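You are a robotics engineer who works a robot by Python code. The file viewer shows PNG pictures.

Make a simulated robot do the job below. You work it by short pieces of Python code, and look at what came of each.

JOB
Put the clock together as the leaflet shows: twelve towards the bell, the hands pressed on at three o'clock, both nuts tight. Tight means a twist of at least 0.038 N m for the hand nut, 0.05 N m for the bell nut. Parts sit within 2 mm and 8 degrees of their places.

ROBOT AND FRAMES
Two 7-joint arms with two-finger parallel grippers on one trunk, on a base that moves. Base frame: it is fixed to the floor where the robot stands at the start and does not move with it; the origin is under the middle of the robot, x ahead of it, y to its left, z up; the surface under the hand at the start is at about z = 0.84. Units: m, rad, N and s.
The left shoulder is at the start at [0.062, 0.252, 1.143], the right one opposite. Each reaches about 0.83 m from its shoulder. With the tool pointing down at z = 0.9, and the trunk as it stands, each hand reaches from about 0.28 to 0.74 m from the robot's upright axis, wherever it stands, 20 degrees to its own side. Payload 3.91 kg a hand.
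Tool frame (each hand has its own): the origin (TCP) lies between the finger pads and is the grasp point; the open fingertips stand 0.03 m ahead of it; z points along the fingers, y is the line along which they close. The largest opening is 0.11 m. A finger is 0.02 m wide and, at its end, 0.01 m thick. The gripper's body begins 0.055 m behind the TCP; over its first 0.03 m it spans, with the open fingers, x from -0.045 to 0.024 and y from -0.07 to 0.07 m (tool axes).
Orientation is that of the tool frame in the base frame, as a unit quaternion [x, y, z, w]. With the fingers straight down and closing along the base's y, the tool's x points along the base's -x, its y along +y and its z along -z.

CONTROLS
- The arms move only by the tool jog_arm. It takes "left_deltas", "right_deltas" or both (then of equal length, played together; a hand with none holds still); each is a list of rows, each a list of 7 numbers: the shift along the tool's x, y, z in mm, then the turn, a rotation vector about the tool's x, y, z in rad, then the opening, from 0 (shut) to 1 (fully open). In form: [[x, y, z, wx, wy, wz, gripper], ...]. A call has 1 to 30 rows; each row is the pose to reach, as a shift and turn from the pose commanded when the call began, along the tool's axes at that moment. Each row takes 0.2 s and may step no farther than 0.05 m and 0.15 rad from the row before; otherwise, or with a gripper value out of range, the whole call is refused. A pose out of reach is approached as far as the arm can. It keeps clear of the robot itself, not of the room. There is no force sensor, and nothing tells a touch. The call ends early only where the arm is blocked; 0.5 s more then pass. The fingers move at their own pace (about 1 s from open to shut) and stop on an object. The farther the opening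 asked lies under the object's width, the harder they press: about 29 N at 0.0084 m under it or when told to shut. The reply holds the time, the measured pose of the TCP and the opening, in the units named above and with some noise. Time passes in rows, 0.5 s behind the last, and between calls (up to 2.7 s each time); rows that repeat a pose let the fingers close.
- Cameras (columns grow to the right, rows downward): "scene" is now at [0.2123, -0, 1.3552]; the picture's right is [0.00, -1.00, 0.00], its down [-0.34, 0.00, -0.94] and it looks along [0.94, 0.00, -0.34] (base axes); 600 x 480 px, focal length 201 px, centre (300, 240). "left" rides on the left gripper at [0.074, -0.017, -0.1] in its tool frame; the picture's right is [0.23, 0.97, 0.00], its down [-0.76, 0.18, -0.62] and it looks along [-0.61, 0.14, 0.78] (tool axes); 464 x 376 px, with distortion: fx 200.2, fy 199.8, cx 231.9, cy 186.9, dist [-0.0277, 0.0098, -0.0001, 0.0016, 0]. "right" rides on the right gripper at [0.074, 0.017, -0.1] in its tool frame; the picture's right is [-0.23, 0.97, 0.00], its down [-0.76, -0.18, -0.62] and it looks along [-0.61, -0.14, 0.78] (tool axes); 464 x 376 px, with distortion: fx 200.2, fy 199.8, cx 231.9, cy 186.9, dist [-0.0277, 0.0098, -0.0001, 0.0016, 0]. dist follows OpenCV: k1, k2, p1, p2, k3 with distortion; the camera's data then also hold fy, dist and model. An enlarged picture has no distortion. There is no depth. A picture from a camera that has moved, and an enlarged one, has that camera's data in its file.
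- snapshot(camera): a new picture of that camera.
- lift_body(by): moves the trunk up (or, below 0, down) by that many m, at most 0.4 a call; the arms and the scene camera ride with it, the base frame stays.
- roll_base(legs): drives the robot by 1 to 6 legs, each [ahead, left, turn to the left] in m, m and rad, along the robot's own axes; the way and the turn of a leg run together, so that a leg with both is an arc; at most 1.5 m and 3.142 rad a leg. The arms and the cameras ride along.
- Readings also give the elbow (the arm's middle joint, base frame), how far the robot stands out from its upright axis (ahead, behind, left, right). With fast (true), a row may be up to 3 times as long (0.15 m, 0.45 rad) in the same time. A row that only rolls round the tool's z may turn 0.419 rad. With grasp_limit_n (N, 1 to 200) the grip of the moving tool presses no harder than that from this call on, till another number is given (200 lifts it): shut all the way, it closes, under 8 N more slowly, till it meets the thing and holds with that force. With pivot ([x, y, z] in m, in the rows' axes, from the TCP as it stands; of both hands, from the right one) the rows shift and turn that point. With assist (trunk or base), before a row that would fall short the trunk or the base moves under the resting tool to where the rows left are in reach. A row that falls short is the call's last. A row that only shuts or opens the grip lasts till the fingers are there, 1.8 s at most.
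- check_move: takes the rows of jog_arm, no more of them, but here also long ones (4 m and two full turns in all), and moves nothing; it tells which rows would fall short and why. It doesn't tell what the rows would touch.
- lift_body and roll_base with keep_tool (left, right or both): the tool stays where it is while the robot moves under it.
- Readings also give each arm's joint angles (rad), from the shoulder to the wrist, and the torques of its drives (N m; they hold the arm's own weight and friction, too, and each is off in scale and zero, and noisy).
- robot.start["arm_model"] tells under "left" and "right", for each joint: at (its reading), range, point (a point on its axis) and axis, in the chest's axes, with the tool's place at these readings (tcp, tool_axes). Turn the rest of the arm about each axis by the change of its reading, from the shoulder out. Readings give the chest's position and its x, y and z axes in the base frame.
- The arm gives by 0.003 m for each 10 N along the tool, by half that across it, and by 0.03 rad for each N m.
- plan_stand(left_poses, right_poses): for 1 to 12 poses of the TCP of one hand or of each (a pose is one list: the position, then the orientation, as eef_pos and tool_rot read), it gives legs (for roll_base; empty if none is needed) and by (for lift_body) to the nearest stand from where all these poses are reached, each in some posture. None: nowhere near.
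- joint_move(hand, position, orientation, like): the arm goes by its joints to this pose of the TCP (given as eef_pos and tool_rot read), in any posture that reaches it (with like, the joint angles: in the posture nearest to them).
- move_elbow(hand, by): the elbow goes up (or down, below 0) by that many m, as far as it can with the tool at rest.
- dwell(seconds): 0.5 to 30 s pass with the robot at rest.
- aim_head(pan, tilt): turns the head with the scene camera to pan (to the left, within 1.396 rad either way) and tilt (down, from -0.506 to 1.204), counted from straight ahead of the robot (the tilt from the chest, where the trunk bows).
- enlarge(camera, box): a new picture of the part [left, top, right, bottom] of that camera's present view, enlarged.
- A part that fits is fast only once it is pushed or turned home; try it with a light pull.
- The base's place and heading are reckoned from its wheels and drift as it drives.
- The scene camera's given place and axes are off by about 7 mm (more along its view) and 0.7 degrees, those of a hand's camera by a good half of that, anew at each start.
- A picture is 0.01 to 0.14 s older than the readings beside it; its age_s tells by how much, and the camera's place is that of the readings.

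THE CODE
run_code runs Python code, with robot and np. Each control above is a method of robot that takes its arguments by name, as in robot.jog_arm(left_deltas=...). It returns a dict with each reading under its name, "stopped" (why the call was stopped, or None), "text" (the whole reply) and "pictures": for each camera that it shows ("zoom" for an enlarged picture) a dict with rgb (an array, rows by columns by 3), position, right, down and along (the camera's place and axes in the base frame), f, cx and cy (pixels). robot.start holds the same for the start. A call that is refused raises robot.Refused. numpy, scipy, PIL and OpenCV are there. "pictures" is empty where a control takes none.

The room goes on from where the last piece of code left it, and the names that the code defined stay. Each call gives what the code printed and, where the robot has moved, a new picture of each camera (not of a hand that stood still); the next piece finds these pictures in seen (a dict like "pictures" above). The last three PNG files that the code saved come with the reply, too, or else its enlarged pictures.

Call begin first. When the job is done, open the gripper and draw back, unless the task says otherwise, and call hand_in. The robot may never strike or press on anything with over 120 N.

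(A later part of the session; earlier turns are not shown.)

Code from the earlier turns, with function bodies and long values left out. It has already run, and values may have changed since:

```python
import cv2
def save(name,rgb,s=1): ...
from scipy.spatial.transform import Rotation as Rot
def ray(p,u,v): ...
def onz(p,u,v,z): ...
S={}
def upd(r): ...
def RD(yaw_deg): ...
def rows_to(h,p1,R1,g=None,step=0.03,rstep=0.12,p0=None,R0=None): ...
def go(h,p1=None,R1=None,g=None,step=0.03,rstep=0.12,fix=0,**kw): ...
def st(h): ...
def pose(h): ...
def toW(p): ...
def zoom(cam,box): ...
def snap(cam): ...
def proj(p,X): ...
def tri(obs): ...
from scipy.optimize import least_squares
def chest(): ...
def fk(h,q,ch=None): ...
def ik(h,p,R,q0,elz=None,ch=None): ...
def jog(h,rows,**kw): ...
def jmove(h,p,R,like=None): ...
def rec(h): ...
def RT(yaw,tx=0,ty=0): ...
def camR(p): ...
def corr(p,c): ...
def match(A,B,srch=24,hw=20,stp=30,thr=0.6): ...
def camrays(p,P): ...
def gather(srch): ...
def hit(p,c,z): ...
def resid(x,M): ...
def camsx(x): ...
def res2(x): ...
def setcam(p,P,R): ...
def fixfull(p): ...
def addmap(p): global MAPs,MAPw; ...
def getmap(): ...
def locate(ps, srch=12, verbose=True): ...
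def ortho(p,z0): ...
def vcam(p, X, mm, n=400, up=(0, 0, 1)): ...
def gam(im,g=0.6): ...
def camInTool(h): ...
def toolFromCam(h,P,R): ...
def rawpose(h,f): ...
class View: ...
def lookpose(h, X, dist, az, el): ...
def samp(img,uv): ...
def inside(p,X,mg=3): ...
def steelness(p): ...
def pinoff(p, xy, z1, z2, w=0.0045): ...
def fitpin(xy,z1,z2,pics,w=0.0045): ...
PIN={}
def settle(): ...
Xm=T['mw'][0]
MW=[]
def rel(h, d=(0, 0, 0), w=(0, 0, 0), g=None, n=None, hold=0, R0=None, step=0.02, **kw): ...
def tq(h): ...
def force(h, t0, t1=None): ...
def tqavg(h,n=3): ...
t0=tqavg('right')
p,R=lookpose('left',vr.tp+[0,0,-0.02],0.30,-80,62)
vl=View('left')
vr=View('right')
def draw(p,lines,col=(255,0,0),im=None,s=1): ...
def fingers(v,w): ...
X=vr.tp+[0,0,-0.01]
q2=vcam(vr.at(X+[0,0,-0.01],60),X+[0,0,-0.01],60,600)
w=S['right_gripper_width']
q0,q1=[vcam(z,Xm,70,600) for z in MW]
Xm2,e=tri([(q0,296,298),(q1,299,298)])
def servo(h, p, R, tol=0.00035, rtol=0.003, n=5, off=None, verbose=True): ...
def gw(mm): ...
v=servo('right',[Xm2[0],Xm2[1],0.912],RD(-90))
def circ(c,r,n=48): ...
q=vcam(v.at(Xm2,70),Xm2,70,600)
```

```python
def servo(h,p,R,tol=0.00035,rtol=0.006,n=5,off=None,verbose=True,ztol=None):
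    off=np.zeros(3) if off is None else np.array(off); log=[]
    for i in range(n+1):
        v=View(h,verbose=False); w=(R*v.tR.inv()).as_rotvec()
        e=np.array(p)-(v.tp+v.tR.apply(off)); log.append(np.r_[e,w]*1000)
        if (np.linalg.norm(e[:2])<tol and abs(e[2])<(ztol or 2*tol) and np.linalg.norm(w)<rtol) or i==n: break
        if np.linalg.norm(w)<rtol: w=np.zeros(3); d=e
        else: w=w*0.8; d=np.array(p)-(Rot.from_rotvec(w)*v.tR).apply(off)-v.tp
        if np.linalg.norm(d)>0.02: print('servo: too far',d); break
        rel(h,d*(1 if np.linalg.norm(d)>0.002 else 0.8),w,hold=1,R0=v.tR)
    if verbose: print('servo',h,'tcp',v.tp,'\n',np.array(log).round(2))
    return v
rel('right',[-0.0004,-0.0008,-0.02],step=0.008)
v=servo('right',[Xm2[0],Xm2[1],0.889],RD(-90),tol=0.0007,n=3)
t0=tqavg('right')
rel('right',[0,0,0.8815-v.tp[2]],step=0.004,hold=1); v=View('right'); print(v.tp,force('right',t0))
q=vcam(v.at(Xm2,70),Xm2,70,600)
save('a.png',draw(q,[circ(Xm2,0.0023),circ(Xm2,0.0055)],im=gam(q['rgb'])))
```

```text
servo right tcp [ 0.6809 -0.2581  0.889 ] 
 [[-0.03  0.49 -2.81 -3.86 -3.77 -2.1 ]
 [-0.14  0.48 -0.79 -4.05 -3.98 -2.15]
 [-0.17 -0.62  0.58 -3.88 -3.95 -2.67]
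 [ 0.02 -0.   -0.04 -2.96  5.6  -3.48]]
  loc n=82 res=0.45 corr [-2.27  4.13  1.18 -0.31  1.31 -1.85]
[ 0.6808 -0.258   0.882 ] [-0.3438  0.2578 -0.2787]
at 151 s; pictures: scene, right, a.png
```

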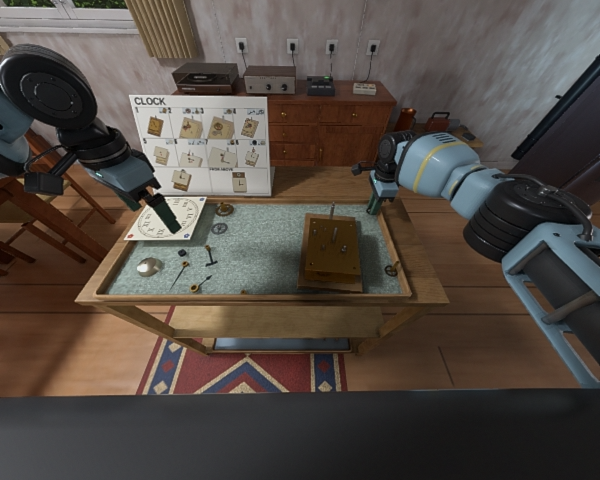

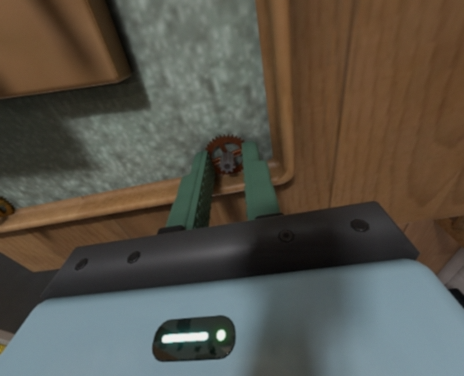

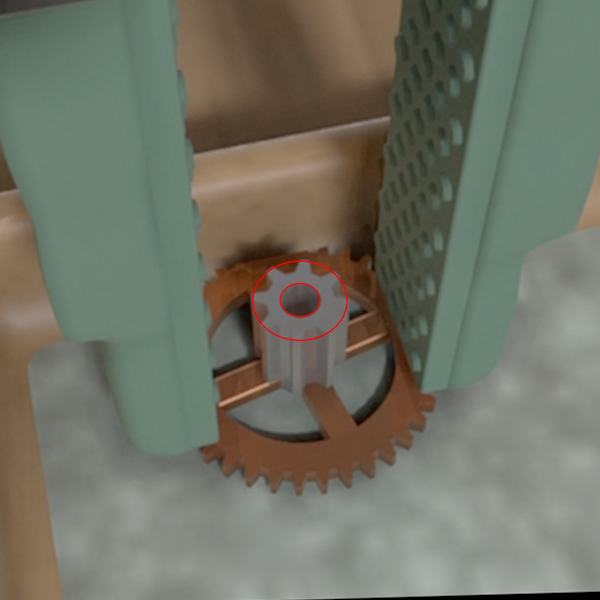

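```python
def grip(h,g,lim=None,n=1):
    kw={} if lim is None else dict(grasp_limit_n=lim)
    r=jog(h,[[0,0,0,0,0,0,float(g)]]*n,**kw); print('width',S[h+'_gripper_width']); return r
def toolview(h,X,mm,n=600):
    # picture rectified about tool-frame point X; camera given in the TOOL frame
    t,Rc=camInTool(h); f=snap(h); full=fixfull(setcam(f,t,Rc)); X=np.array(X,float)
    u,v=proj(full,X); D=(X-t)@full['along']; hw=max(200*mm/2000/D*1.3,464/12*0.9); hh=hw*376/464
    z=setcam(zoom(h,[u-hw,v-hh,u+hw,v+hh]),t,Rc)
    return vcam(z,X,mm,n,up=(0,0,-1))
def fitcirc(qs,c,r,freez=False,freer=True,sign=0,arc=None,chan=None,span=0.0006):
    # horizontal circle fitted to edges
    c=np.array(c,float); a=np.linspace(0,2*np.pi,72,endpoint=False) if arc is None else np.radians(np.linspace(*arc,72))
    dirs=np.c_[np.cos(a),np.sin(a),0*a]
    for it in range(3):
        obs=[]; sp=span if it==0 else span/2; ss=np.linspace(-sp,sp,41)
        for q in qs:
            im=cv2.GaussianBlur(q['rgb'].astype(np.float32),(0,0),1.2); im=np.log(im+8)
            X=c+dirs[:,None,:]*(r+ss)[None,:,None]; uv=proj(q,X.reshape(-1,3)).reshape(len(a),-1,2)
            pr=np.stack([samp(im[...,k],uv) for k in range(3)],-1); g=np.gradient(pr,axis=1)
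            g=np.linalg.norm(g,axis=2) if sign==0 else sign*g.sum(2)
            k=g.argmax(1); wt=g.max(1); wt=np.clip(wt/np.percentile(wt,70),0,1)*((k>0)&(k<40))
            e=uv[np.arange(len(a)),k]; rr=np.array([ray(q,*x)[1] for x in e]); obs.append((q['position'],rr,wt))
        def f(x):
            o=[]
            for P,d,wt in obs:
                z=c[2]+x[2]*freez; H=P+d*((z-P[2])/d[:,2])[:,None]
                o.append(wt*(np.hypot(H[:,0]-c[0]-x[0],H[:,1]-c[1]-x[1])-r-x[3]*freer)*1000)
            return np.r_[np.concatenate(o),x]
        so=least_squares(f,np.zeros(4),loss='cauchy',f_scale=0.08,x_scale=1e-3); c=c+so.x[:3]*[1,1,freez]; r=r+so.x[3]*freer
    print('circle',(c*1000).round(2),'r %.2f res %.3f'%(r*1000,np.median(abs(so.fun)))); return c,r
grip('right',0,15); settle(); v=View('right'); zt=v.tp[2]-Xm2[2]; print('top in tool z',zt, v.tp)
rel('right',[0,0.002,0.012],step=0.004); rel('right',[0,0,0.05]); print(S['right_gripper_width'])
q=toolview('right',[0,0,zt],50); c,r_=fitcirc([q],[0,0,zt],0.0023,span=0.001)
save('a.png',draw(q,[circ(c,r_),circ(c,0.0055),circ(c+[0,0,0.0138],0.0173)],im=gam(q['rgb'])))
```

```text
width 0.0073
  loc n=82 res=0.48 corr [-2.41  4.25  0.76 -1.41  1.2  -1.88]
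top in tool z 0.01815321779277812 [ 0.6807 -0.2582  0.8818]
0.0073
circle [ 0.09  0.05 18.15] r 2.27 res 0.023
at 154 s; pictures: scene, right, a.png
```

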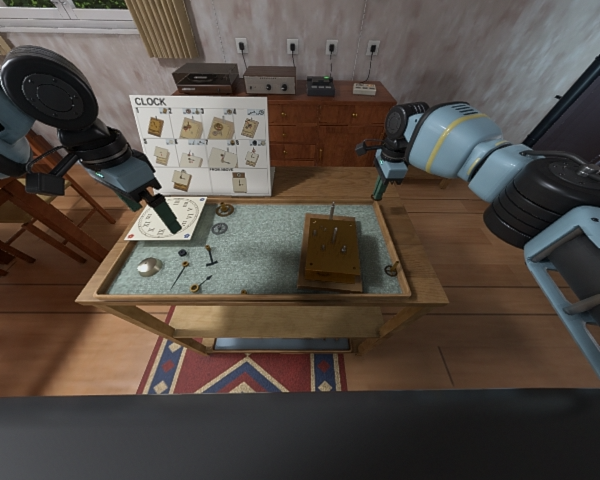

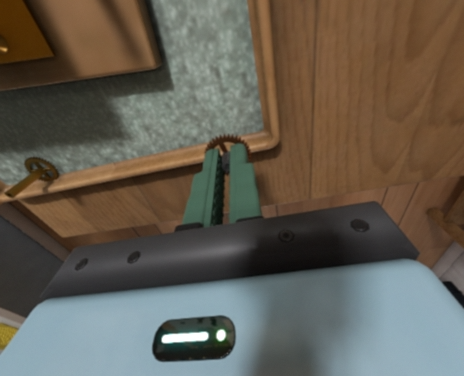

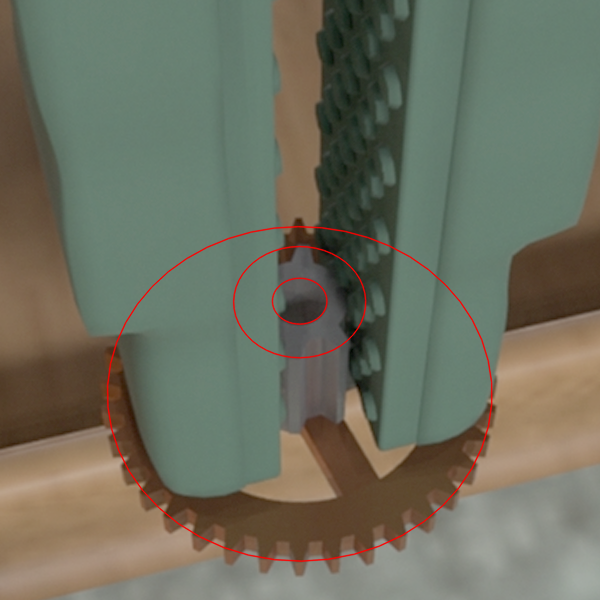

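```python
ZP=0.919
OFF=np.array([c[0],c[1],0.0347])
r=go('right',[0.68,-0.25,1.05],RD(-90)); r=go('right',[*PIN['minute'],1.05],RD(0)); r=go('right',[*PIN['minute'],0.985],RD(0),step=0.015)
p,R=lookpose('left',[*PIN['minute'],0.945],0.29,-85,72); print(p,R.apply([0,0,1]))
r=go('left',p,R); st('left')
v=servo('right',[*PIN['minute'],0.9435],RD(0),off=OFF,tol=0.0003)
vl=View('left'); v=View('right')
B=v.tp+v.tR.apply(OFF); print(B)
def pinl(xy,z0,z1,p,r=0.002):
    l=np.cross([0,0,1],np.r_[xy,z0]-p['position']); l/=np.linalg.norm(l)
    return [np.array([np.r_[xy,z0]+s_*r*l,np.r_[xy,z1]+s_*r*l]) for s_ in(-1,1)]
q=vcam(vl.at(B,60),B,60,700)
save('a.png',draw(q,[circ(B,0.0175),circ(B+[0,0,.0025],0.0175)]+pinl(PIN['minute'],ZP,0.9383,q),im=gam(q['rgb'])))
```

```text
[0.4656 0.0841 1.0209] [-0.0043 -0.7372 -0.6757]
left p [0.4651 0.0835 1.0221] yaw -87.80 z [-0.0074 -0.7425 -0.6698] w 0.1099 q [1.789, 0.841, -1.326, 1.951, 1.906, -0.976, -0.569] t 163.0
servo right tcp [ 0.4753 -0.069   0.979 ] 
 [[ 0.17 -1.36 -6.25  1.93 -1.78 -6.05]
 [ 0.18 -0.25  0.13  1.55 -2.04  1.47]
 [ 0.38 -0.14  0.11  1.46 -1.46  2.82]
 [-0.65 -0.05  0.17  1.51 -1.32  3.07]
 [ 0.3  -0.26 -0.43  1.53 -1.71  2.41]
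 [-0.36  0.59 -0.84  1.53 -1.25  2.8 ]]
  loc n=235 res=0.30 corr [ 0.88 -2.39 -0.23 -0.2   2.41 -0.73]
  loc n=503 res=0.26 corr [-0.36  0.93  0.09 -0.41  1.45  0.19]
[ 0.4751 -0.069   0.9443]
at 166 s; pictures: scene, right, left, a.png
```

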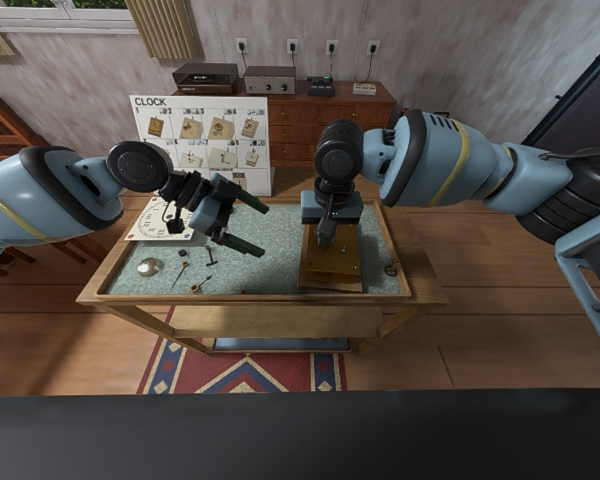

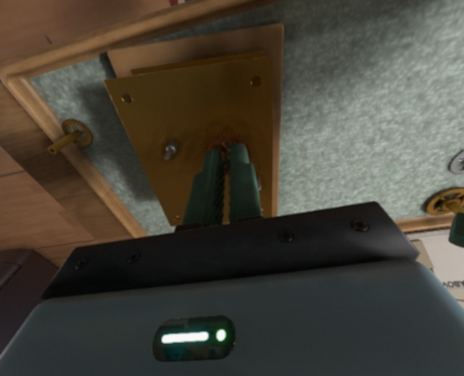

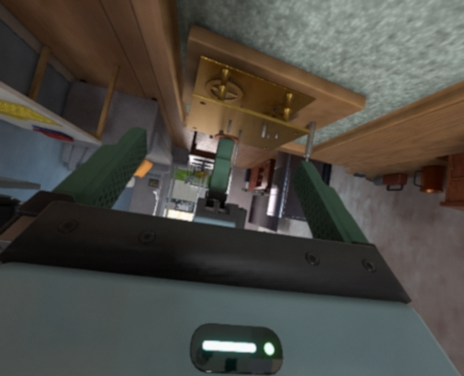

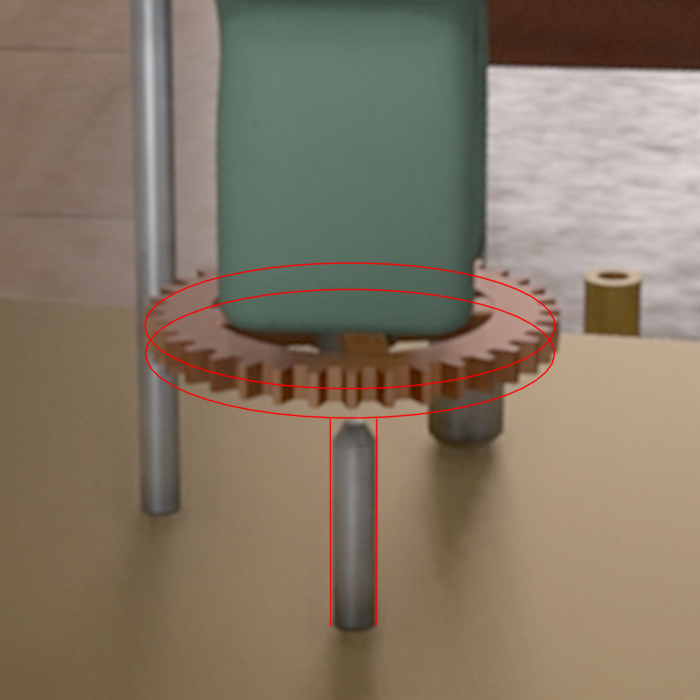

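```python
def descend(h,off,xy,zend,dz=0.002,fmax=4,t0=None,gain=0.5,zfree=None,nmax=40):
    # lower the tool-frame point off along the vertical through xy
    v=View(h,verbose=False)
    if t0 is None: t0=tqavg(h)
    for i in range(nmax):
        B=v.tp+v.tR.apply(off)
        if B[2]<zend+0.0002: break
        e=np.array(xy)-B[:2]
        k=gain if (zfree is None or B[2]>zfree) else 0
        if np.linalg.norm(e)<0.0002: k=0
        rel(h,[*(k*e),-min(dz,max(B[2]-zend,0.0007))],hold=1,R0=v.tR); v=View(h,verbose=False); F=force(h,t0)
        B=v.tp+v.tR.apply(off); print('z %.4f'%B[2],'e',((B[:2]-xy)*1000).round(2),'F',F.round(1),'w',S[h+'_gripper_width'])
        if F[2]>fmax or np.linalg.norm(F[:2])>2.5*fmax: print('force'); break
    return v,t0
OFF[2]=0.0338
v,t0=descend('right',OFF,PIN['minute'],ZP-0.001,zfree=0.936)
B=v.tp+v.tR.apply(OFF)
q=vcam(vl.at(B,60),B,60,600); q2=toolview('right',[0,0,zt],50)
save('a.png',np.hstack([draw(q,[circ(B,0.0175)],im=gam(q['rgb'])),gam(q2['rgb'])]))
```

```text
z 0.9428 e [ 0.65 -0.05] F [ 0.3 -0.1  0.6] w 0.0072
z 0.9407 e [-0.43 -0.25] F [-0.  -0.   0.2] w 0.0072
z 0.9385 e [-0.46 -0.31] F [-0.1 -0.3  0.3] w 0.0072
z 0.9363 e [0.52 0.53] F [-0.2 -0.9  0.9] w 0.0072
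z 0.9347 e [0.36 0.14] F [ 0.1 -0.4  0.3] w 0.0072
z 0.9331 e [-0.05  0.18] F [ 0.9 -0.6  1.1] w 0.0072
z 0.9312 e [-0.35 -0.09] F [ 0.2 -0.4  0.1] w 0.0072
z 0.9288 e [-0.36 -0.09] F [-0.1 -0.4  1.2] w 0.0072
z 0.9268 e [-0.35 -0.07] F [-0.2 -0.4  0.7] w 0.0072
z 0.9246 e [-0.29 -0.05] F [ 0.2 -0.8 -0.1] w 0.0072
z 0.9225 e [-0.24 -0.02] F [ 0.1 -0.5  0.7] w 0.0072
z 0.9203 e [-0.25  0.  ] F [ 0.  -0.5  0.1] w 0.0072
z 0.9192 e [-0.22  0.02] F [-0.4 -1.2  1.9] w 0.0072
z 0.9192 e [-0.21  0.02] F [ 0.2 -1.1  4.5] w 0.0072
force
at 174 s; pictures: scene, right, a.png
```

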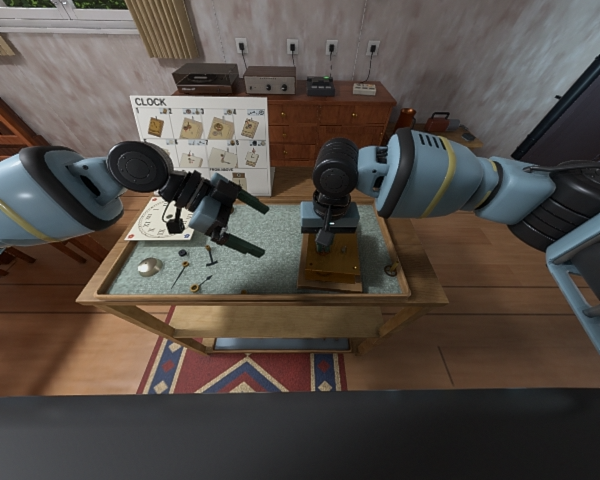

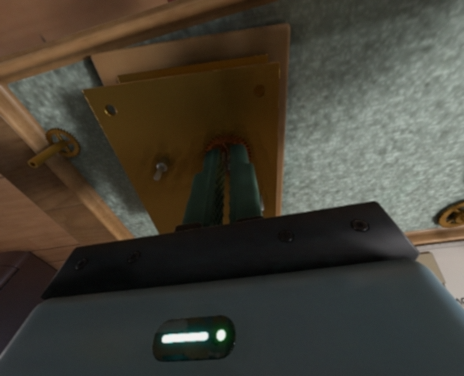

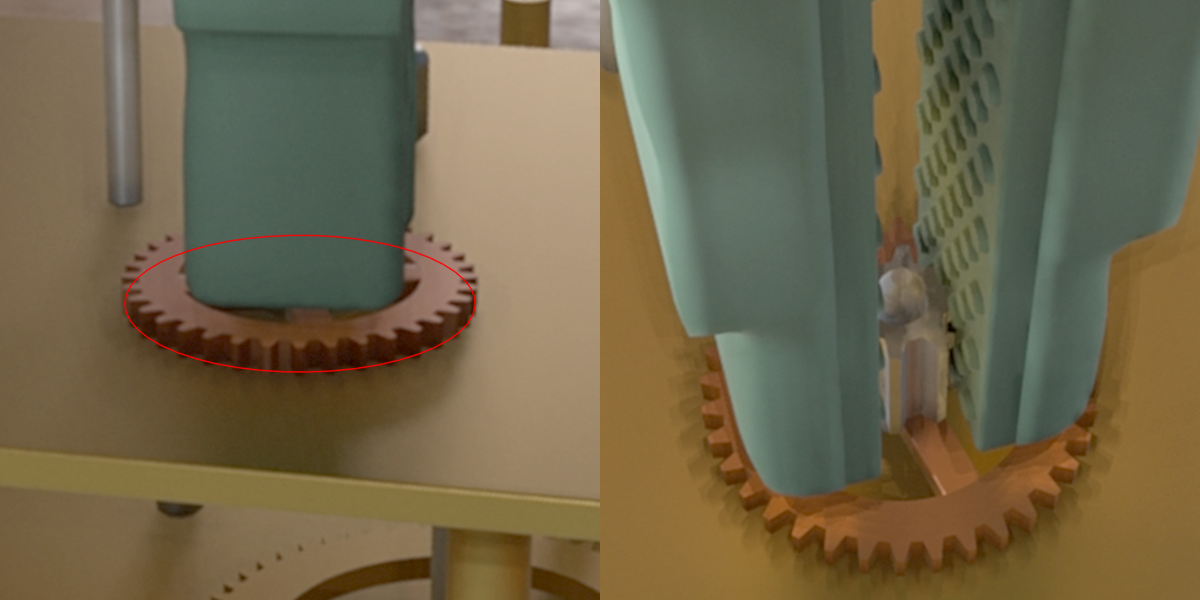

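```python
rel('right',[0,0,0.0012]); grip('right',gw(20)); rel('right',[0,0,0.04],step=0.012); rel('right',[0,0,0.06])
Xc=np.array([0.447,-0.255,0.875])
r=go('right',[0.46,-0.2,1.06],RD(0),g=gw(60))
CW=[]
for az,el in((-15,25),(-100,35)):
    p,R=lookpose('right',Xc,0.27,az,el); print(p)
    r=go('right',p,R); st('right'); settle(); v=View('right'); CW.append(vcam(v.at(Xc,80),Xc,80,600))
Xw=np.r_[PIN['minute'],0.925]
save('a.png',gam(np.hstack([z['rgb'] for z in CW]+[vcam(vl.at(Xw,60),Xw,60,600)['rgb']])))
```

```text
width 0.0202
[ 0.408  -0.251   1.0172]
right p [ 0.4069 -0.2499  1.0164] yaw -12.67 z [ 0.0291  0.1028 -0.9943] w 0.06 q [2.016, 1.073, -1.435, 2.189, 1.684, -1.585, 1.342] t 179.7
  loc n=101 res=0.35 corr [-0.31  2.55 -0.23  2.23 -0.96  0.04]
[ 0.4517 -0.192   1.0083]
right p [ 0.4541 -0.1929  1.0079] yaw -97.20 z [ 0.0695 -0.1919 -0.9789] w 0.06 q [2.084, 0.7, -1.562, 2.004, 1.534, -1.77, 2.978] t 183.3
  loc n=47 res=0.26 corr [-1.42  2.76 -0.24  1.2  -1.09  0.52]
at 184 s; pictures: scene, right, a.png
```

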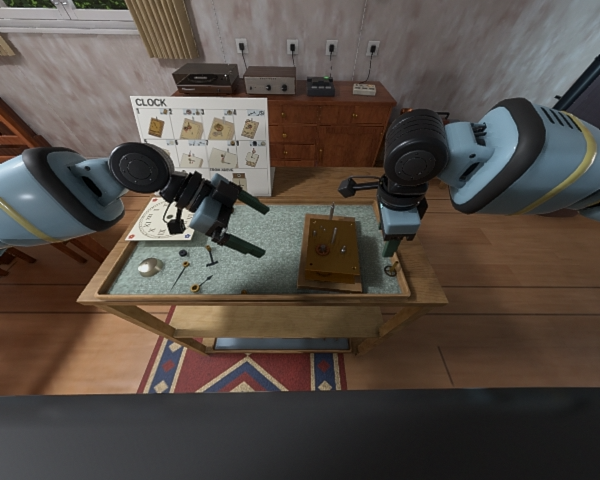

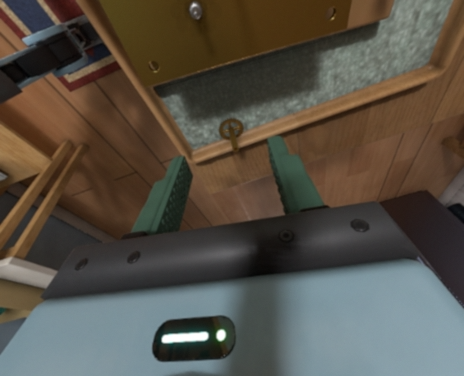

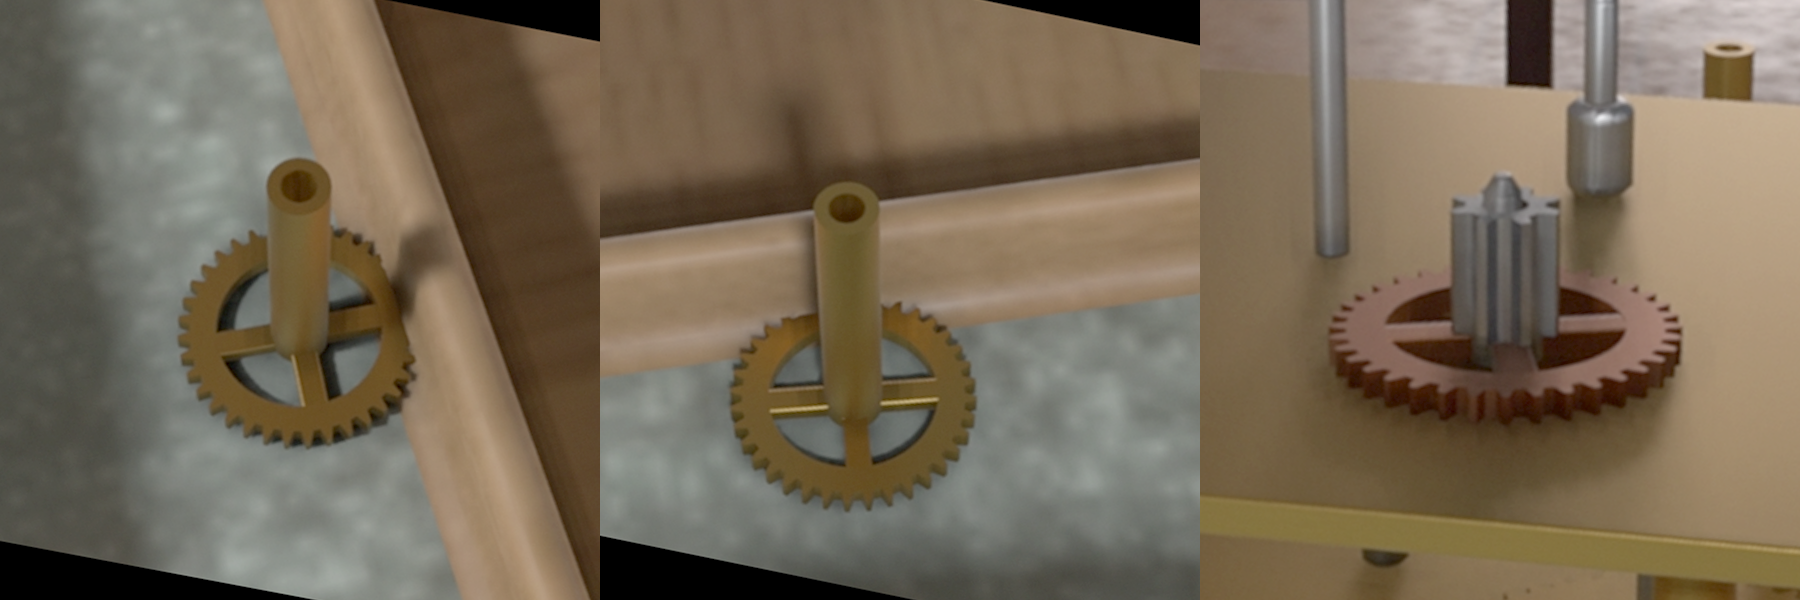

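```python
Xc2,e=tri([(CW[0],298,186),(CW[1],246,208)]); print(Xc2,e)
Xc2,rc=fitcirc(CW,Xc2,0.0023,freez=True); fitcirc(CW,Xc2,0.0041,freez=True)
cb,rb=fitcirc(CW,[*Xc2[:2],0.851],0.0113,freez=False,span=0.001)
def topview(p,c,mm,n=500):
    u,v=np.meshgrid((np.arange(n)+.5)/n-.5,(np.arange(n)+.5)/n-.5)
    X=np.array(c)+np.stack([-v*mm/1000,-u*mm/1000,0*u],-1)
    uv=proj(p,X.reshape(-1,3)).reshape(n,n,2).astype(np.float32)
    return cv2.remap(p['rgb'],uv[...,0]-.5,uv[...,1]-.5,cv2.INTER_CUBIC)
zmw=vl.at(Xw,60)
save('a.png',gam(np.hstack([topview(CW[0],[*Xc2[:2],0.851],44),topview(CW[1],[*Xc2[:2],0.851],44),topview(zmw,[*PIN['minute'],ZP+0.003],44)])))
```

```text
[ 0.4536 -0.2567  0.8943] [0.0195 0.0195]
circle [ 453.5  -256.78  894.19] r 2.21 res 0.032
circle [ 453.41 -256.82  894.27] r 4.07 res 0.036
circle [ 453.6  -256.25  851.  ] r 11.34 res 0.029
at 184 s; pictures: a.png
```

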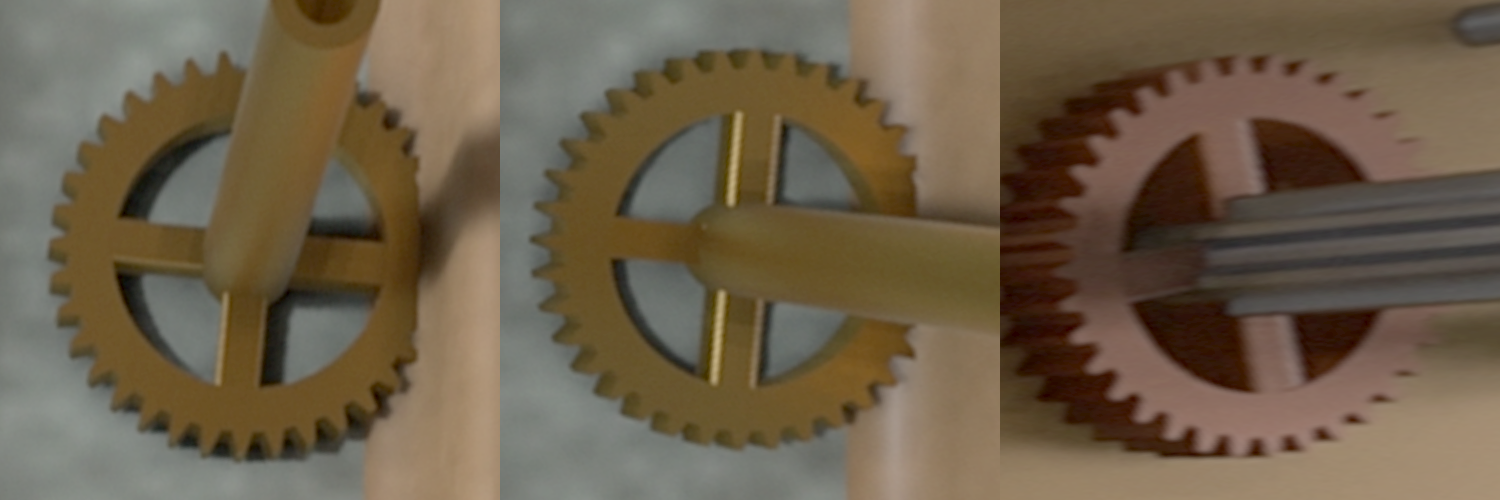

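```python
def pick_approach(h,X,ztip,yaw,open_mm,zhigh=1.03,tol=0.0005):
    R=RD(yaw); p=pose(h)[0]
    go(h,[X[0],X[1],max(zhigh,ztip+0.07)],R,g=gw(open_mm)); go(h,[X[0],X[1],max(X[2]+0.045,ztip+0.045)],R); st(h)
    v=servo(h,[X[0],X[1],max(X[2]+0.038,ztip+0.038)],R,tol=0.001,n=3,ztol=0.002,rtol=0.004)
    t0=tqavg(h,2); v,_=descend(h,np.array([0,0,0.03]),X[:2],ztip,dz=0.006,t0=t0,gain=0.7,fmax=3)
    print('tcp',v.tp,'rot err',(v.tR*R.inv()).as_rotvec()*1000); return v
v=pick_approach('right',Xc2,0.874,-10,22)
q=vcam(v.at(Xc2,60),Xc2,60,500)
save('a.png',draw(q,[circ(Xc2,0.0023)],im=gam(q['rgb'])))
```

```text
right p [ 0.454  -0.257   0.9374] yaw -10.08 z [-0.0055 -0.0046 -1.    ] w 0.0222 q [1.89, 0.949, -1.532, 1.993, 1.494, -1.555, 1.216] t 187.8
servo right tcp [ 0.4536 -0.2568  0.9327] 
 [[-0.49 -2.23 -6.35  1.92 -4.93 -1.23]
 [ 0.4   0.21 -0.26  1.25 -3.19  7.94]
 [ 0.35 -0.75 -0.55 -7.98  5.96 -2.  ]
 [-0.14  0.07 -0.51  3.18 -3.64 -0.3 ]]
z 0.8966 e [0.21 0.13] F [-0.2  0.4  1.2] w 0.0222
z 0.8905 e [ 0.19 -0.63] F [-0.3 -0.2  1. ] w 0.0222
z 0.8847 e [ 0.05 -0.42] F [-0.3 -0.   1.6] w 0.0222
z 0.8786 e [ 0.18 -0.64] F [-0.8  0.   1. ] w 0.0222
z 0.8743 e [0.34 0.35] F [-0.3  0.3  1.3] w 0.0222
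z 0.8737 e [-0.83  0.53] F [0.2 0.3 0.5] w 0.0222
tcp [ 0.4528 -0.2561  0.9037] rot err [-4.6103  3.2261  0.9586]
at 193 s; pictures: scene, right, a.png
```

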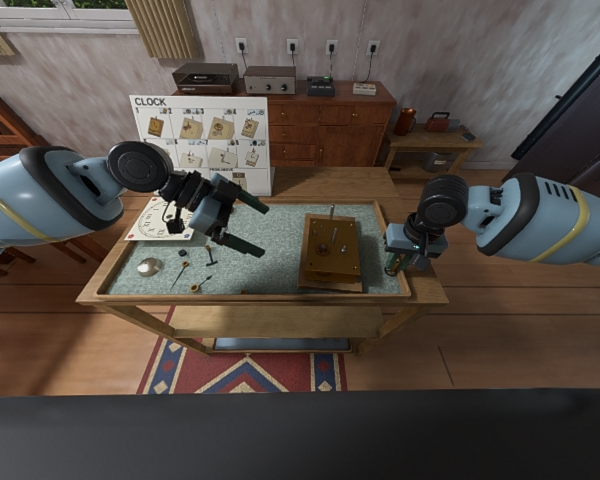

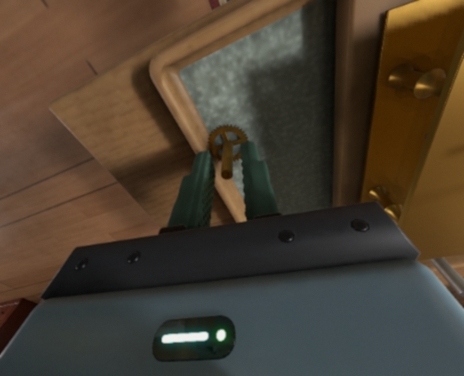

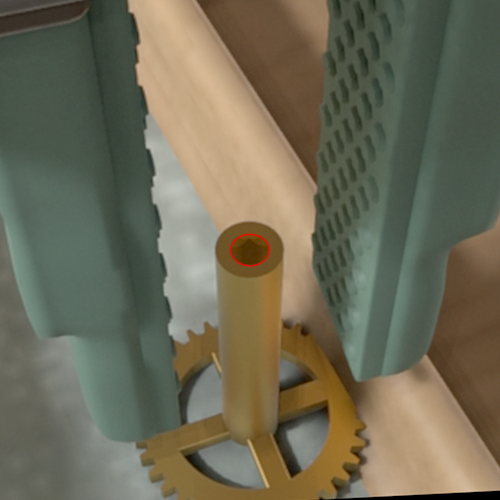

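```python
grip('right',0,15); settle(); v=View('right'); zt=v.tp[2]-Xc2[2]; zb=v.tp[2]-0.848; print(zt,zb,v.tp,v.tR.inv().apply(Xc2-v.tp))
rel('right',[0,0.001,0.004],step=0.002); rel('right',[0,0.004,0.03],step=0.006); rel('right',[0,0,0.05]); print(S['right_gripper_width'])
q=toolview('right',[0,0,(zt+zb)/2],60,700)
c=v.tR.inv().apply(Xc2-v.tp)
cb,rb=fitcirc([q],[c[0],c[1],zb-0.003],0.0113,span=0.0012,arc=(-50,50),freer=False)
save('a.png',draw(q,[circ(c,0.0022),circ(c,0.004),circ(cb,0.0113),circ(cb,0.0176)],im=gam(q['rgb'])))
```

```text
width 0.0074
  loc n=6 res=0.53 corr [-1.17  2.58  0.15  0.79  0.25 -1.64]
0.009381849930045427 0.05557585864946002 [ 0.4528 -0.2561  0.9036] [-0.0008 -0.0005  0.0094]
0.0074
circle [ 0.15  0.15 52.58] r 11.30 res 0.051
at 199 s; pictures: scene, right, a.png
```

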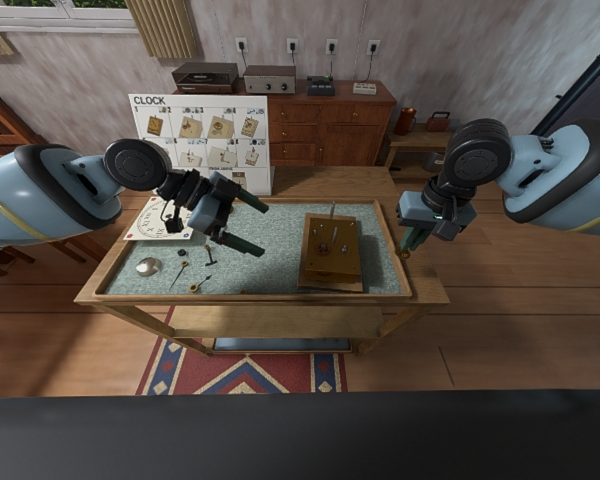

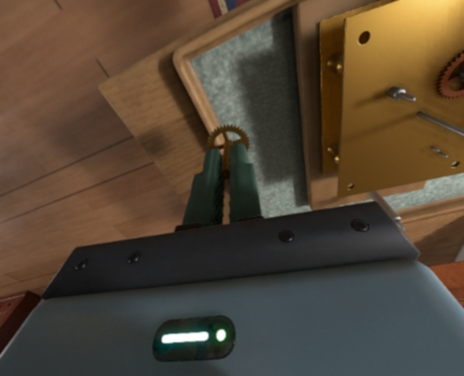

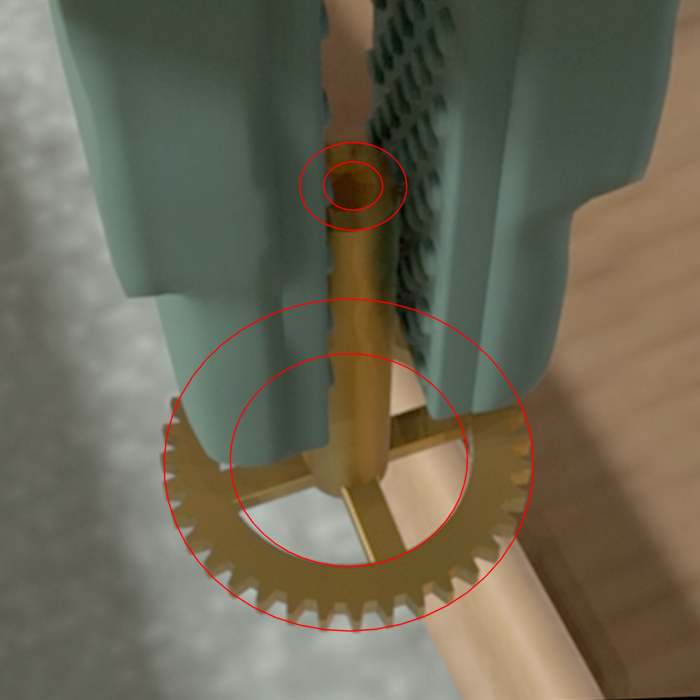

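```python
def cyloff(p,P1,P2,r,w=0.002):
    # lateral offset of a cylinder's outline; returns (direction, offset, width)
    P1=np.array(P1,float);P2=np.array(P2,float); a=(P1+P2)/2-p['position']; l=np.cross((P2-P1),a); l/=np.linalg.norm(l)
    ss=np.arange(-r-w,r+w,0.00002); X=P1+np.linspace(0,1,20)[:,None,None]*(P2-P1)+ss[None,:,None]*l
    uv=proj(p,X.reshape(-1,3)).reshape(20,-1,2); im=np.log(cv2.GaussianBlur(p['rgb'].astype(np.float32),(0,0),0.8)+8)
    pr=np.stack([samp(im[...,k],uv) for k in range(3)],-1); g=np.linalg.norm(np.gradient(pr,axis=1),axis=2).mean(0); g=np.sqrt(g)
    best=None
    for rr in np.arange(r-0.0003,r+0.0003,0.00002):
        os_=np.arange(-w+0.0003,w-0.0003,0.00002); sc=np.interp(os_-rr,ss,g)+np.interp(os_+rr,ss,g); k=sc.argmax()
        if best is None or sc[k]>best[0]: best=(sc[k],os_[k],rr)
    return l,best[1],2*best[2]
OFF=np.array([-0.0006,0.0001,zb]); PC=PIN['centre']=np.array([0.49565,-0.0950])
r=go('right',[0.46,-0.25,1.08],RD(0)); r=go('right',[*PC,1.08],RD(0)); r=go('right',[*PC,1.045],RD(0),step=0.015)
p,R=lookpose('left',[*PC,0.965],0.30,-90,72); r=go('left',p,R)
v=servo('right',[*PC,0.981],RD(0),off=OFF,tol=0.0005,n=4)
def sidecheck(v,vl,off,r,z1,z2,mm=70):
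    P1=v.tp+v.tR.apply([off[0],off[1],z2]);P2=v.tp+v.tR.apply([off[0],off[1],z1])
    z=vl.at((P1+P2)/2,mm); l,o,w=cyloff(z,P1,P2,r); print('part: tool dir',v.tR.inv().apply(l).round(2),'off %.2f w %.2f'%(o*1000,w*1000)); return z
vl=View('left'); v=View('right')
z=sidecheck(v,vl,OFF,0.004,0.032,0.038);z=sidecheck(v,vl,OFF,0.004,0.040,0.046)
print('pin',cyloff(z,[*PC,0.96],[*PC,0.970],0.002))
qt=toolview('right',[0,0,0.04],50); print('own cam',cyloff(qt,[OFF[0],0,0.050],[OFF[0],0,0.046],0.004))
B=v.tp+v.tR.apply(OFF); q=vcam(z,B,70,700)
save('a.png',draw(q,[circ(B,0.0176),circ(B+[0,0,.003],0.0176)]+pinl(PC,ZP,0.9754,q)+pinl(B[:2],B[2],B[2]+0.02,q,0.004),im=gam(q['rgb'])))
```

```text
servo right tcp [ 0.495  -0.0952  1.0362] 
 [[ 0.39 -0.54 -8.72 -4.79 -4.47 -2.5 ]
 [-0.2   0.29  0.35  2.76  4.25 -2.3 ]]
  loc n=144 res=0.32 corr [ 0.63 -1.65 -0.31  1.19  1.61 -1.13]
  loc n=642 res=0.25 corr [-0.27  1.48  0.14 -2.3  -3.9   1.21]
part: tool dir [-1. -0.  0.] off 0.20 w 7.64
part: tool dir [-1. -0.  0.] off 0.20 w 8.56
pin (array([ 1.    , -0.0011,  0.    ]), np.float64(-9.999999999999593e-05), np.float64(0.003720000000000001))
own cam (array([-0.2652,  0.9642,  0.    ]), np.float64(6.0000000000004494e-05), np.float64(0.008120000000000002))
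at 204 s; pictures: scene, right, left, a.png
```

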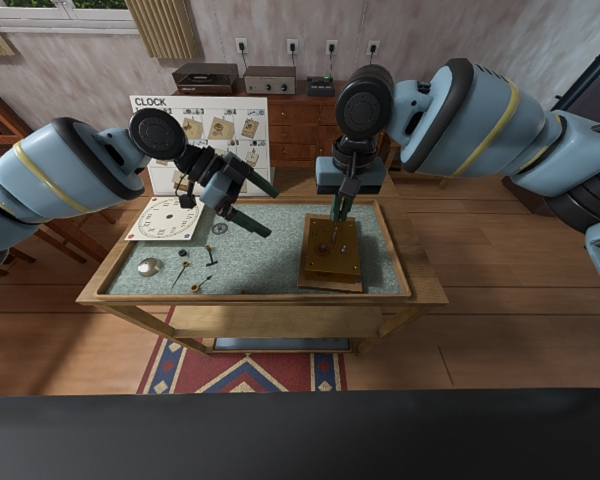

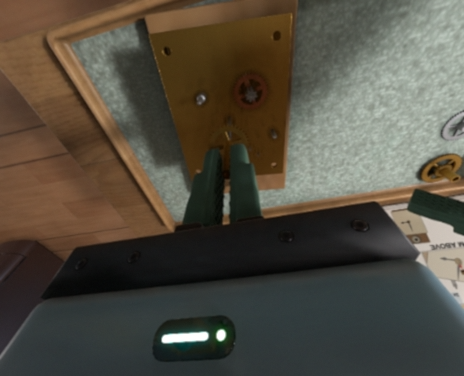

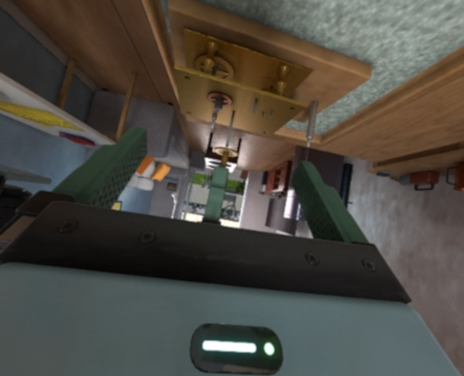

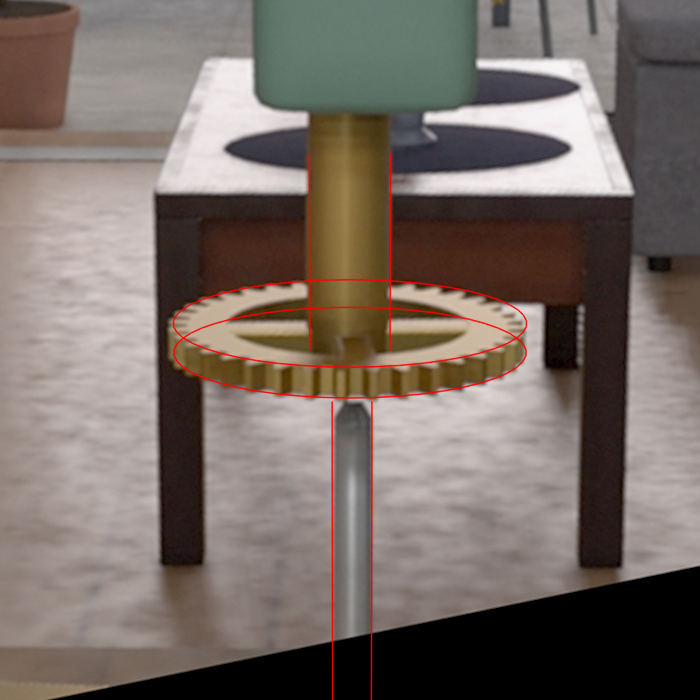

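```python
OFF=np.array([-0.0008,0.0001,zb+0.0002])
v,t0=descend('right',OFF,PC,0.968,dz=0.002,zfree=0.973)
v,t0=descend('right',OFF,PC,0.9245,dz=0.006,zfree=0.90,gain=0.4,t0=t0)
Xk=np.r_[(PC+PIN['minute'])/2,ZP+0.003]
z=v.at(Xk,70); zl=vl.at(Xk,70)
save('a.png',gam(np.hstack([vcam(z,Xk,70,600)['rgb'],vcam(zl,Xk,70,600)['rgb']])))
```

```text
z 0.9797 e [ 0.55 -0.32] F [-0.6 -0.1 -0.6] w 0.0074
z 0.9774 e [-0.44 -0.41] F [-0.5 -0.2  0.5] w 0.0074
z 0.9753 e [-0.45 -0.45] F [-0.4 -0.4  0.5] w 0.0074
z 0.9737 e [0.31 0.06] F [-0.6 -0.4  0.3] w 0.0074
z 0.9717 e [-0.01  0.4 ] F [-0.6 -0.4  0.5] w 0.0074
z 0.9694 e [ 0.02 -0.48] F [-0.3  0.4  0.3] w 0.0074
z 0.9684 e [ 0.06 -0.5 ] F [-0.  -0.   0.2] w 0.0074
z 0.9673 e [ 0.1  -0.47] F [-0.5  0.3  0.2] w 0.0074
z 0.9622 e [ 0.05 -0.42] F [ 0.1  0.1 -0.6] w 0.0074
z 0.9560 e [0.21 0.09] F [-0.1 -0.2  0.3] w 0.0074
z 0.9496 e [-0.65 -0.06] F [-0.5 -0.4  0.6] w 0.0074
z 0.9439 e [-0.56 -0.1 ] F [-0.4 -0.3  0.9] w 0.0074
z 0.9382 e [0.29 0.01] F [-0.5 -0.5  0.4] w 0.0074
z 0.9316 e [ 0.08 -0.06] F [-0.1 -0.4  0.8] w 0.0074
z 0.9253 e [-0.02  0.16] F [-0.1 -0.7  0.3] w 0.0074
z 0.9244 e [0.05 0.34] F [ 0.  -0.3 -0. ] w 0.0074
at 214 s; pictures: scene, right, a.png
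```

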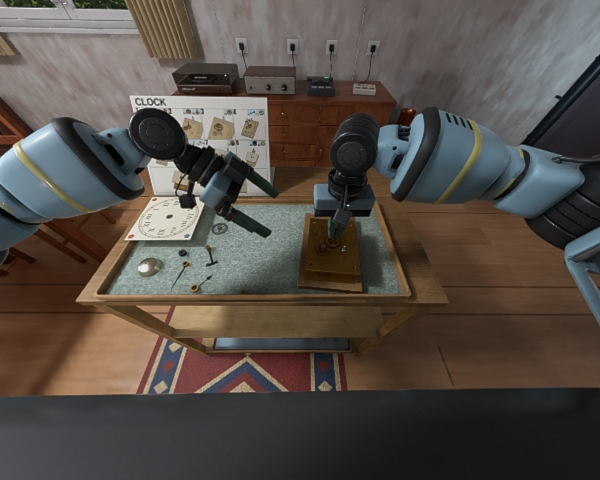

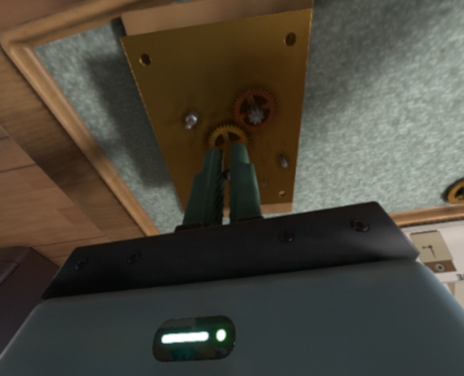

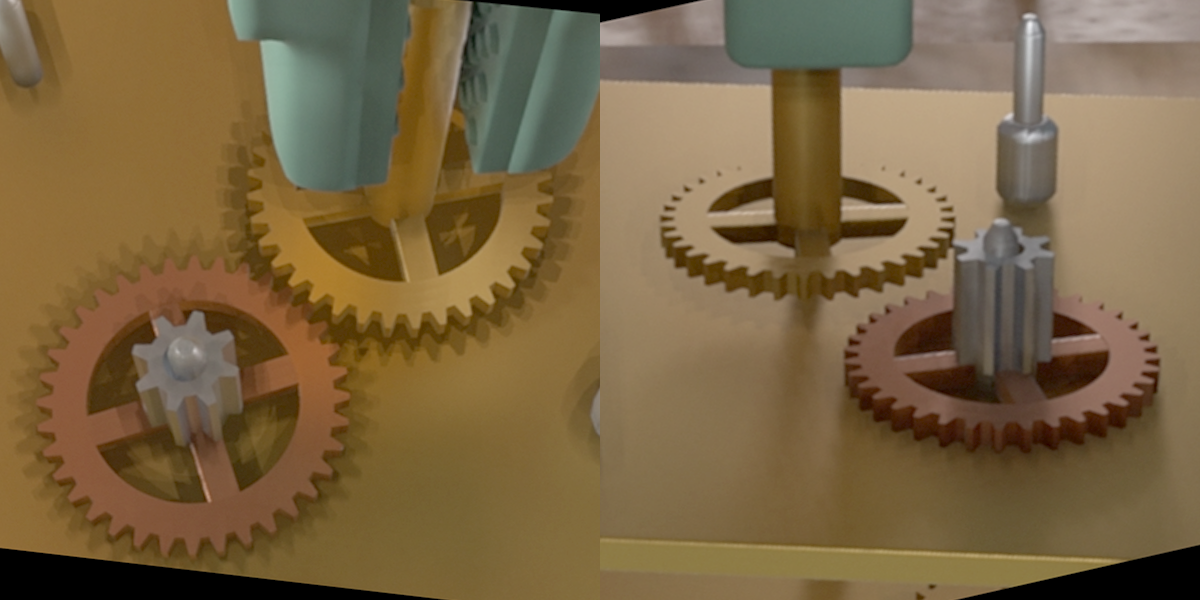

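```python
def polar(p,c,a0,a1,r0,r1,da=0.2,nr=80):
    a=np.radians(np.arange(a0,a1,da)); r=np.linspace(r1,r0,nr)
    X=np.array(c)+r[:,None,None]*np.stack([np.cos(a),np.sin(a),0*a],-1)[None]
    uv=proj(p,X.reshape(-1,3)).reshape(nr,-1,2).astype(np.float32)
    return cv2.remap(p['rgb'],uv[...,0]-.5,uv[...,1]-.5,cv2.INTER_CUBIC),a
def phase(p,c,r,a0,a1,N,fn=lambda im:im[...,0]):
    im,a=polar(p,c,a0,a1,r-0.0002,r+0.0002,nr=5); g=fn(im.astype(float)).mean(0); g=g-np.polyval(np.polyfit(a,g,3),a); g*=np.hanning(len(g))
    sp={n:abs((g*np.exp(1j*n*a)).sum()) for n in range(max(4,N-8),N+9)}; f=(g*np.exp(1j*N*a)).sum()
    return np.degrees(np.angle(f))/N%(360/N),max(sp,key=sp.get)
B=v.tp+v.tR.apply(OFF); cm=np.r_[PIN['minute'],ZP+0.003]; cc_=np.r_[PC,B[2]+0.003]
z2_=v.at(cc_,50); z3_=v.at(cm,50)
pm=phase(z3_,cm,0.017,0,300,40); pc=phase(z2_,cc_,0.017,110,240,40); print(pm,pc)
th=np.degrees(np.arctan2(*(PIN['minute']-PC)[::-1])); print(th)
# tooth offset from the line of centres, in pitches
fa=((pc[0]-th)/9)%1; fb=((pm[0]-(th+180))/9)%1; print(fa,fb,'mesh error (pitches)',(fa+fb)%1-0.5)
save('a.png',gam(np.vstack([polar(z3_,cm,0,270,0.012,0.02)[0],polar(z2_,cc_,0,270,0.012,0.02)[0]])))
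```

```text
(np.float64(2.964787424617481), 37) (np.float64(5.615856093267201), 36)
128.13899664407037
0.386317716577425 0.09175453117190102 mesh error (pitches) -0.021927752250674004
at 214 s; pictures: a.png
```

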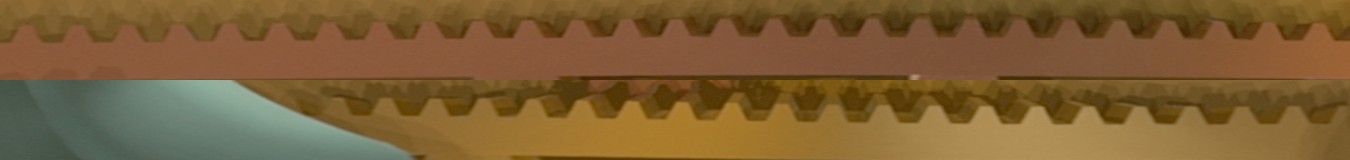

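```python
rg_=lambda im:im[...,0]/(im[...,1]+1)
for a0 in range(0,360,45): print(a0,phase(z3_,cm,0.017,a0,a0+60,36,rg_)[0].round(2),end='; ')
print()
for a0 in range(90,270,30): print(a0,phase(z2_,cc_,0.017,a0,a0+50,36)[0].round(2),end='; ')
im=np.hstack([topview(z3_,cm,44,600),topview(z2_,cc_,44,600)])
save('a.png',gam(im))
```

```text
0 5.53; 45 6.24; 90 8.02; 135 0.88; 180 7.45; 225 1.72; 270 4.12; 315 4.82; 
90 6.57; 120 6.26; 150 6.42; 180 6.98; 210 7.51; 240 8.72;
at 214 s; pictures: a.png
```

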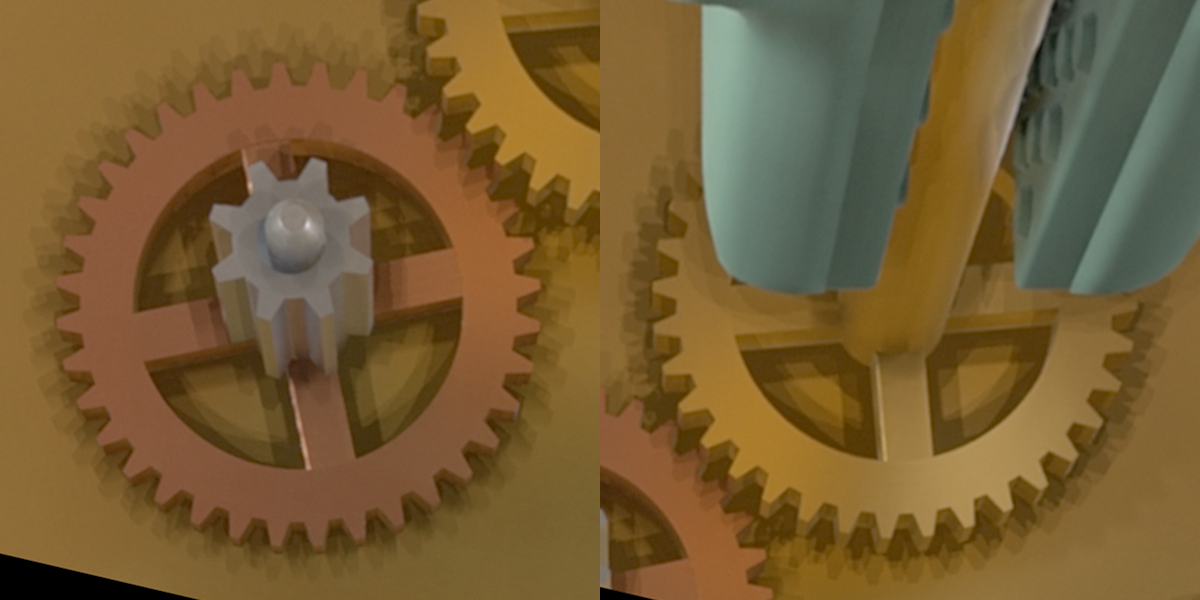

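```python
v,t0=descend('right',OFF,PC,ZP-0.001,dz=0.0012,zfree=1,t0=t0)
z=v.at(Xk,70); zl=vl.at(Xk,70)
save('a.png',gam(np.hstack([vcam(z,Xk,70,600)['rgb'],vcam(zl,Xk,70,600)['rgb']])))
```

```text
z 0.9229 e [0.07 0.31] F [ 1.   0.5 -1.6] w 0.0074
z 0.9223 e [0.06 0.41] F [ 0.1 -0.9 -0.6] w 0.0074
z 0.9212 e [0.05 0.39] F [-0.1 -0.4  0.5] w 0.0074
z 0.9197 e [0.07 0.37] F [ 0.  -0.3 -0.6] w 0.0074
z 0.9190 e [0.03 0.41] F [ 0.3 -0.3  0.2] w 0.0074
z 0.9190 e [0.03 0.39] F [ 0.3 -0.4  2.7] w 0.0074
z 0.9190 e [0.02 0.42] F [ 0.5 -0.8  3.7] w 0.0074
z 0.9190 e [0.02 0.43] F [ 0.4 -1.3  5.2] w 0.0074
force
at 219 s; pictures: scene, right, a.png
```

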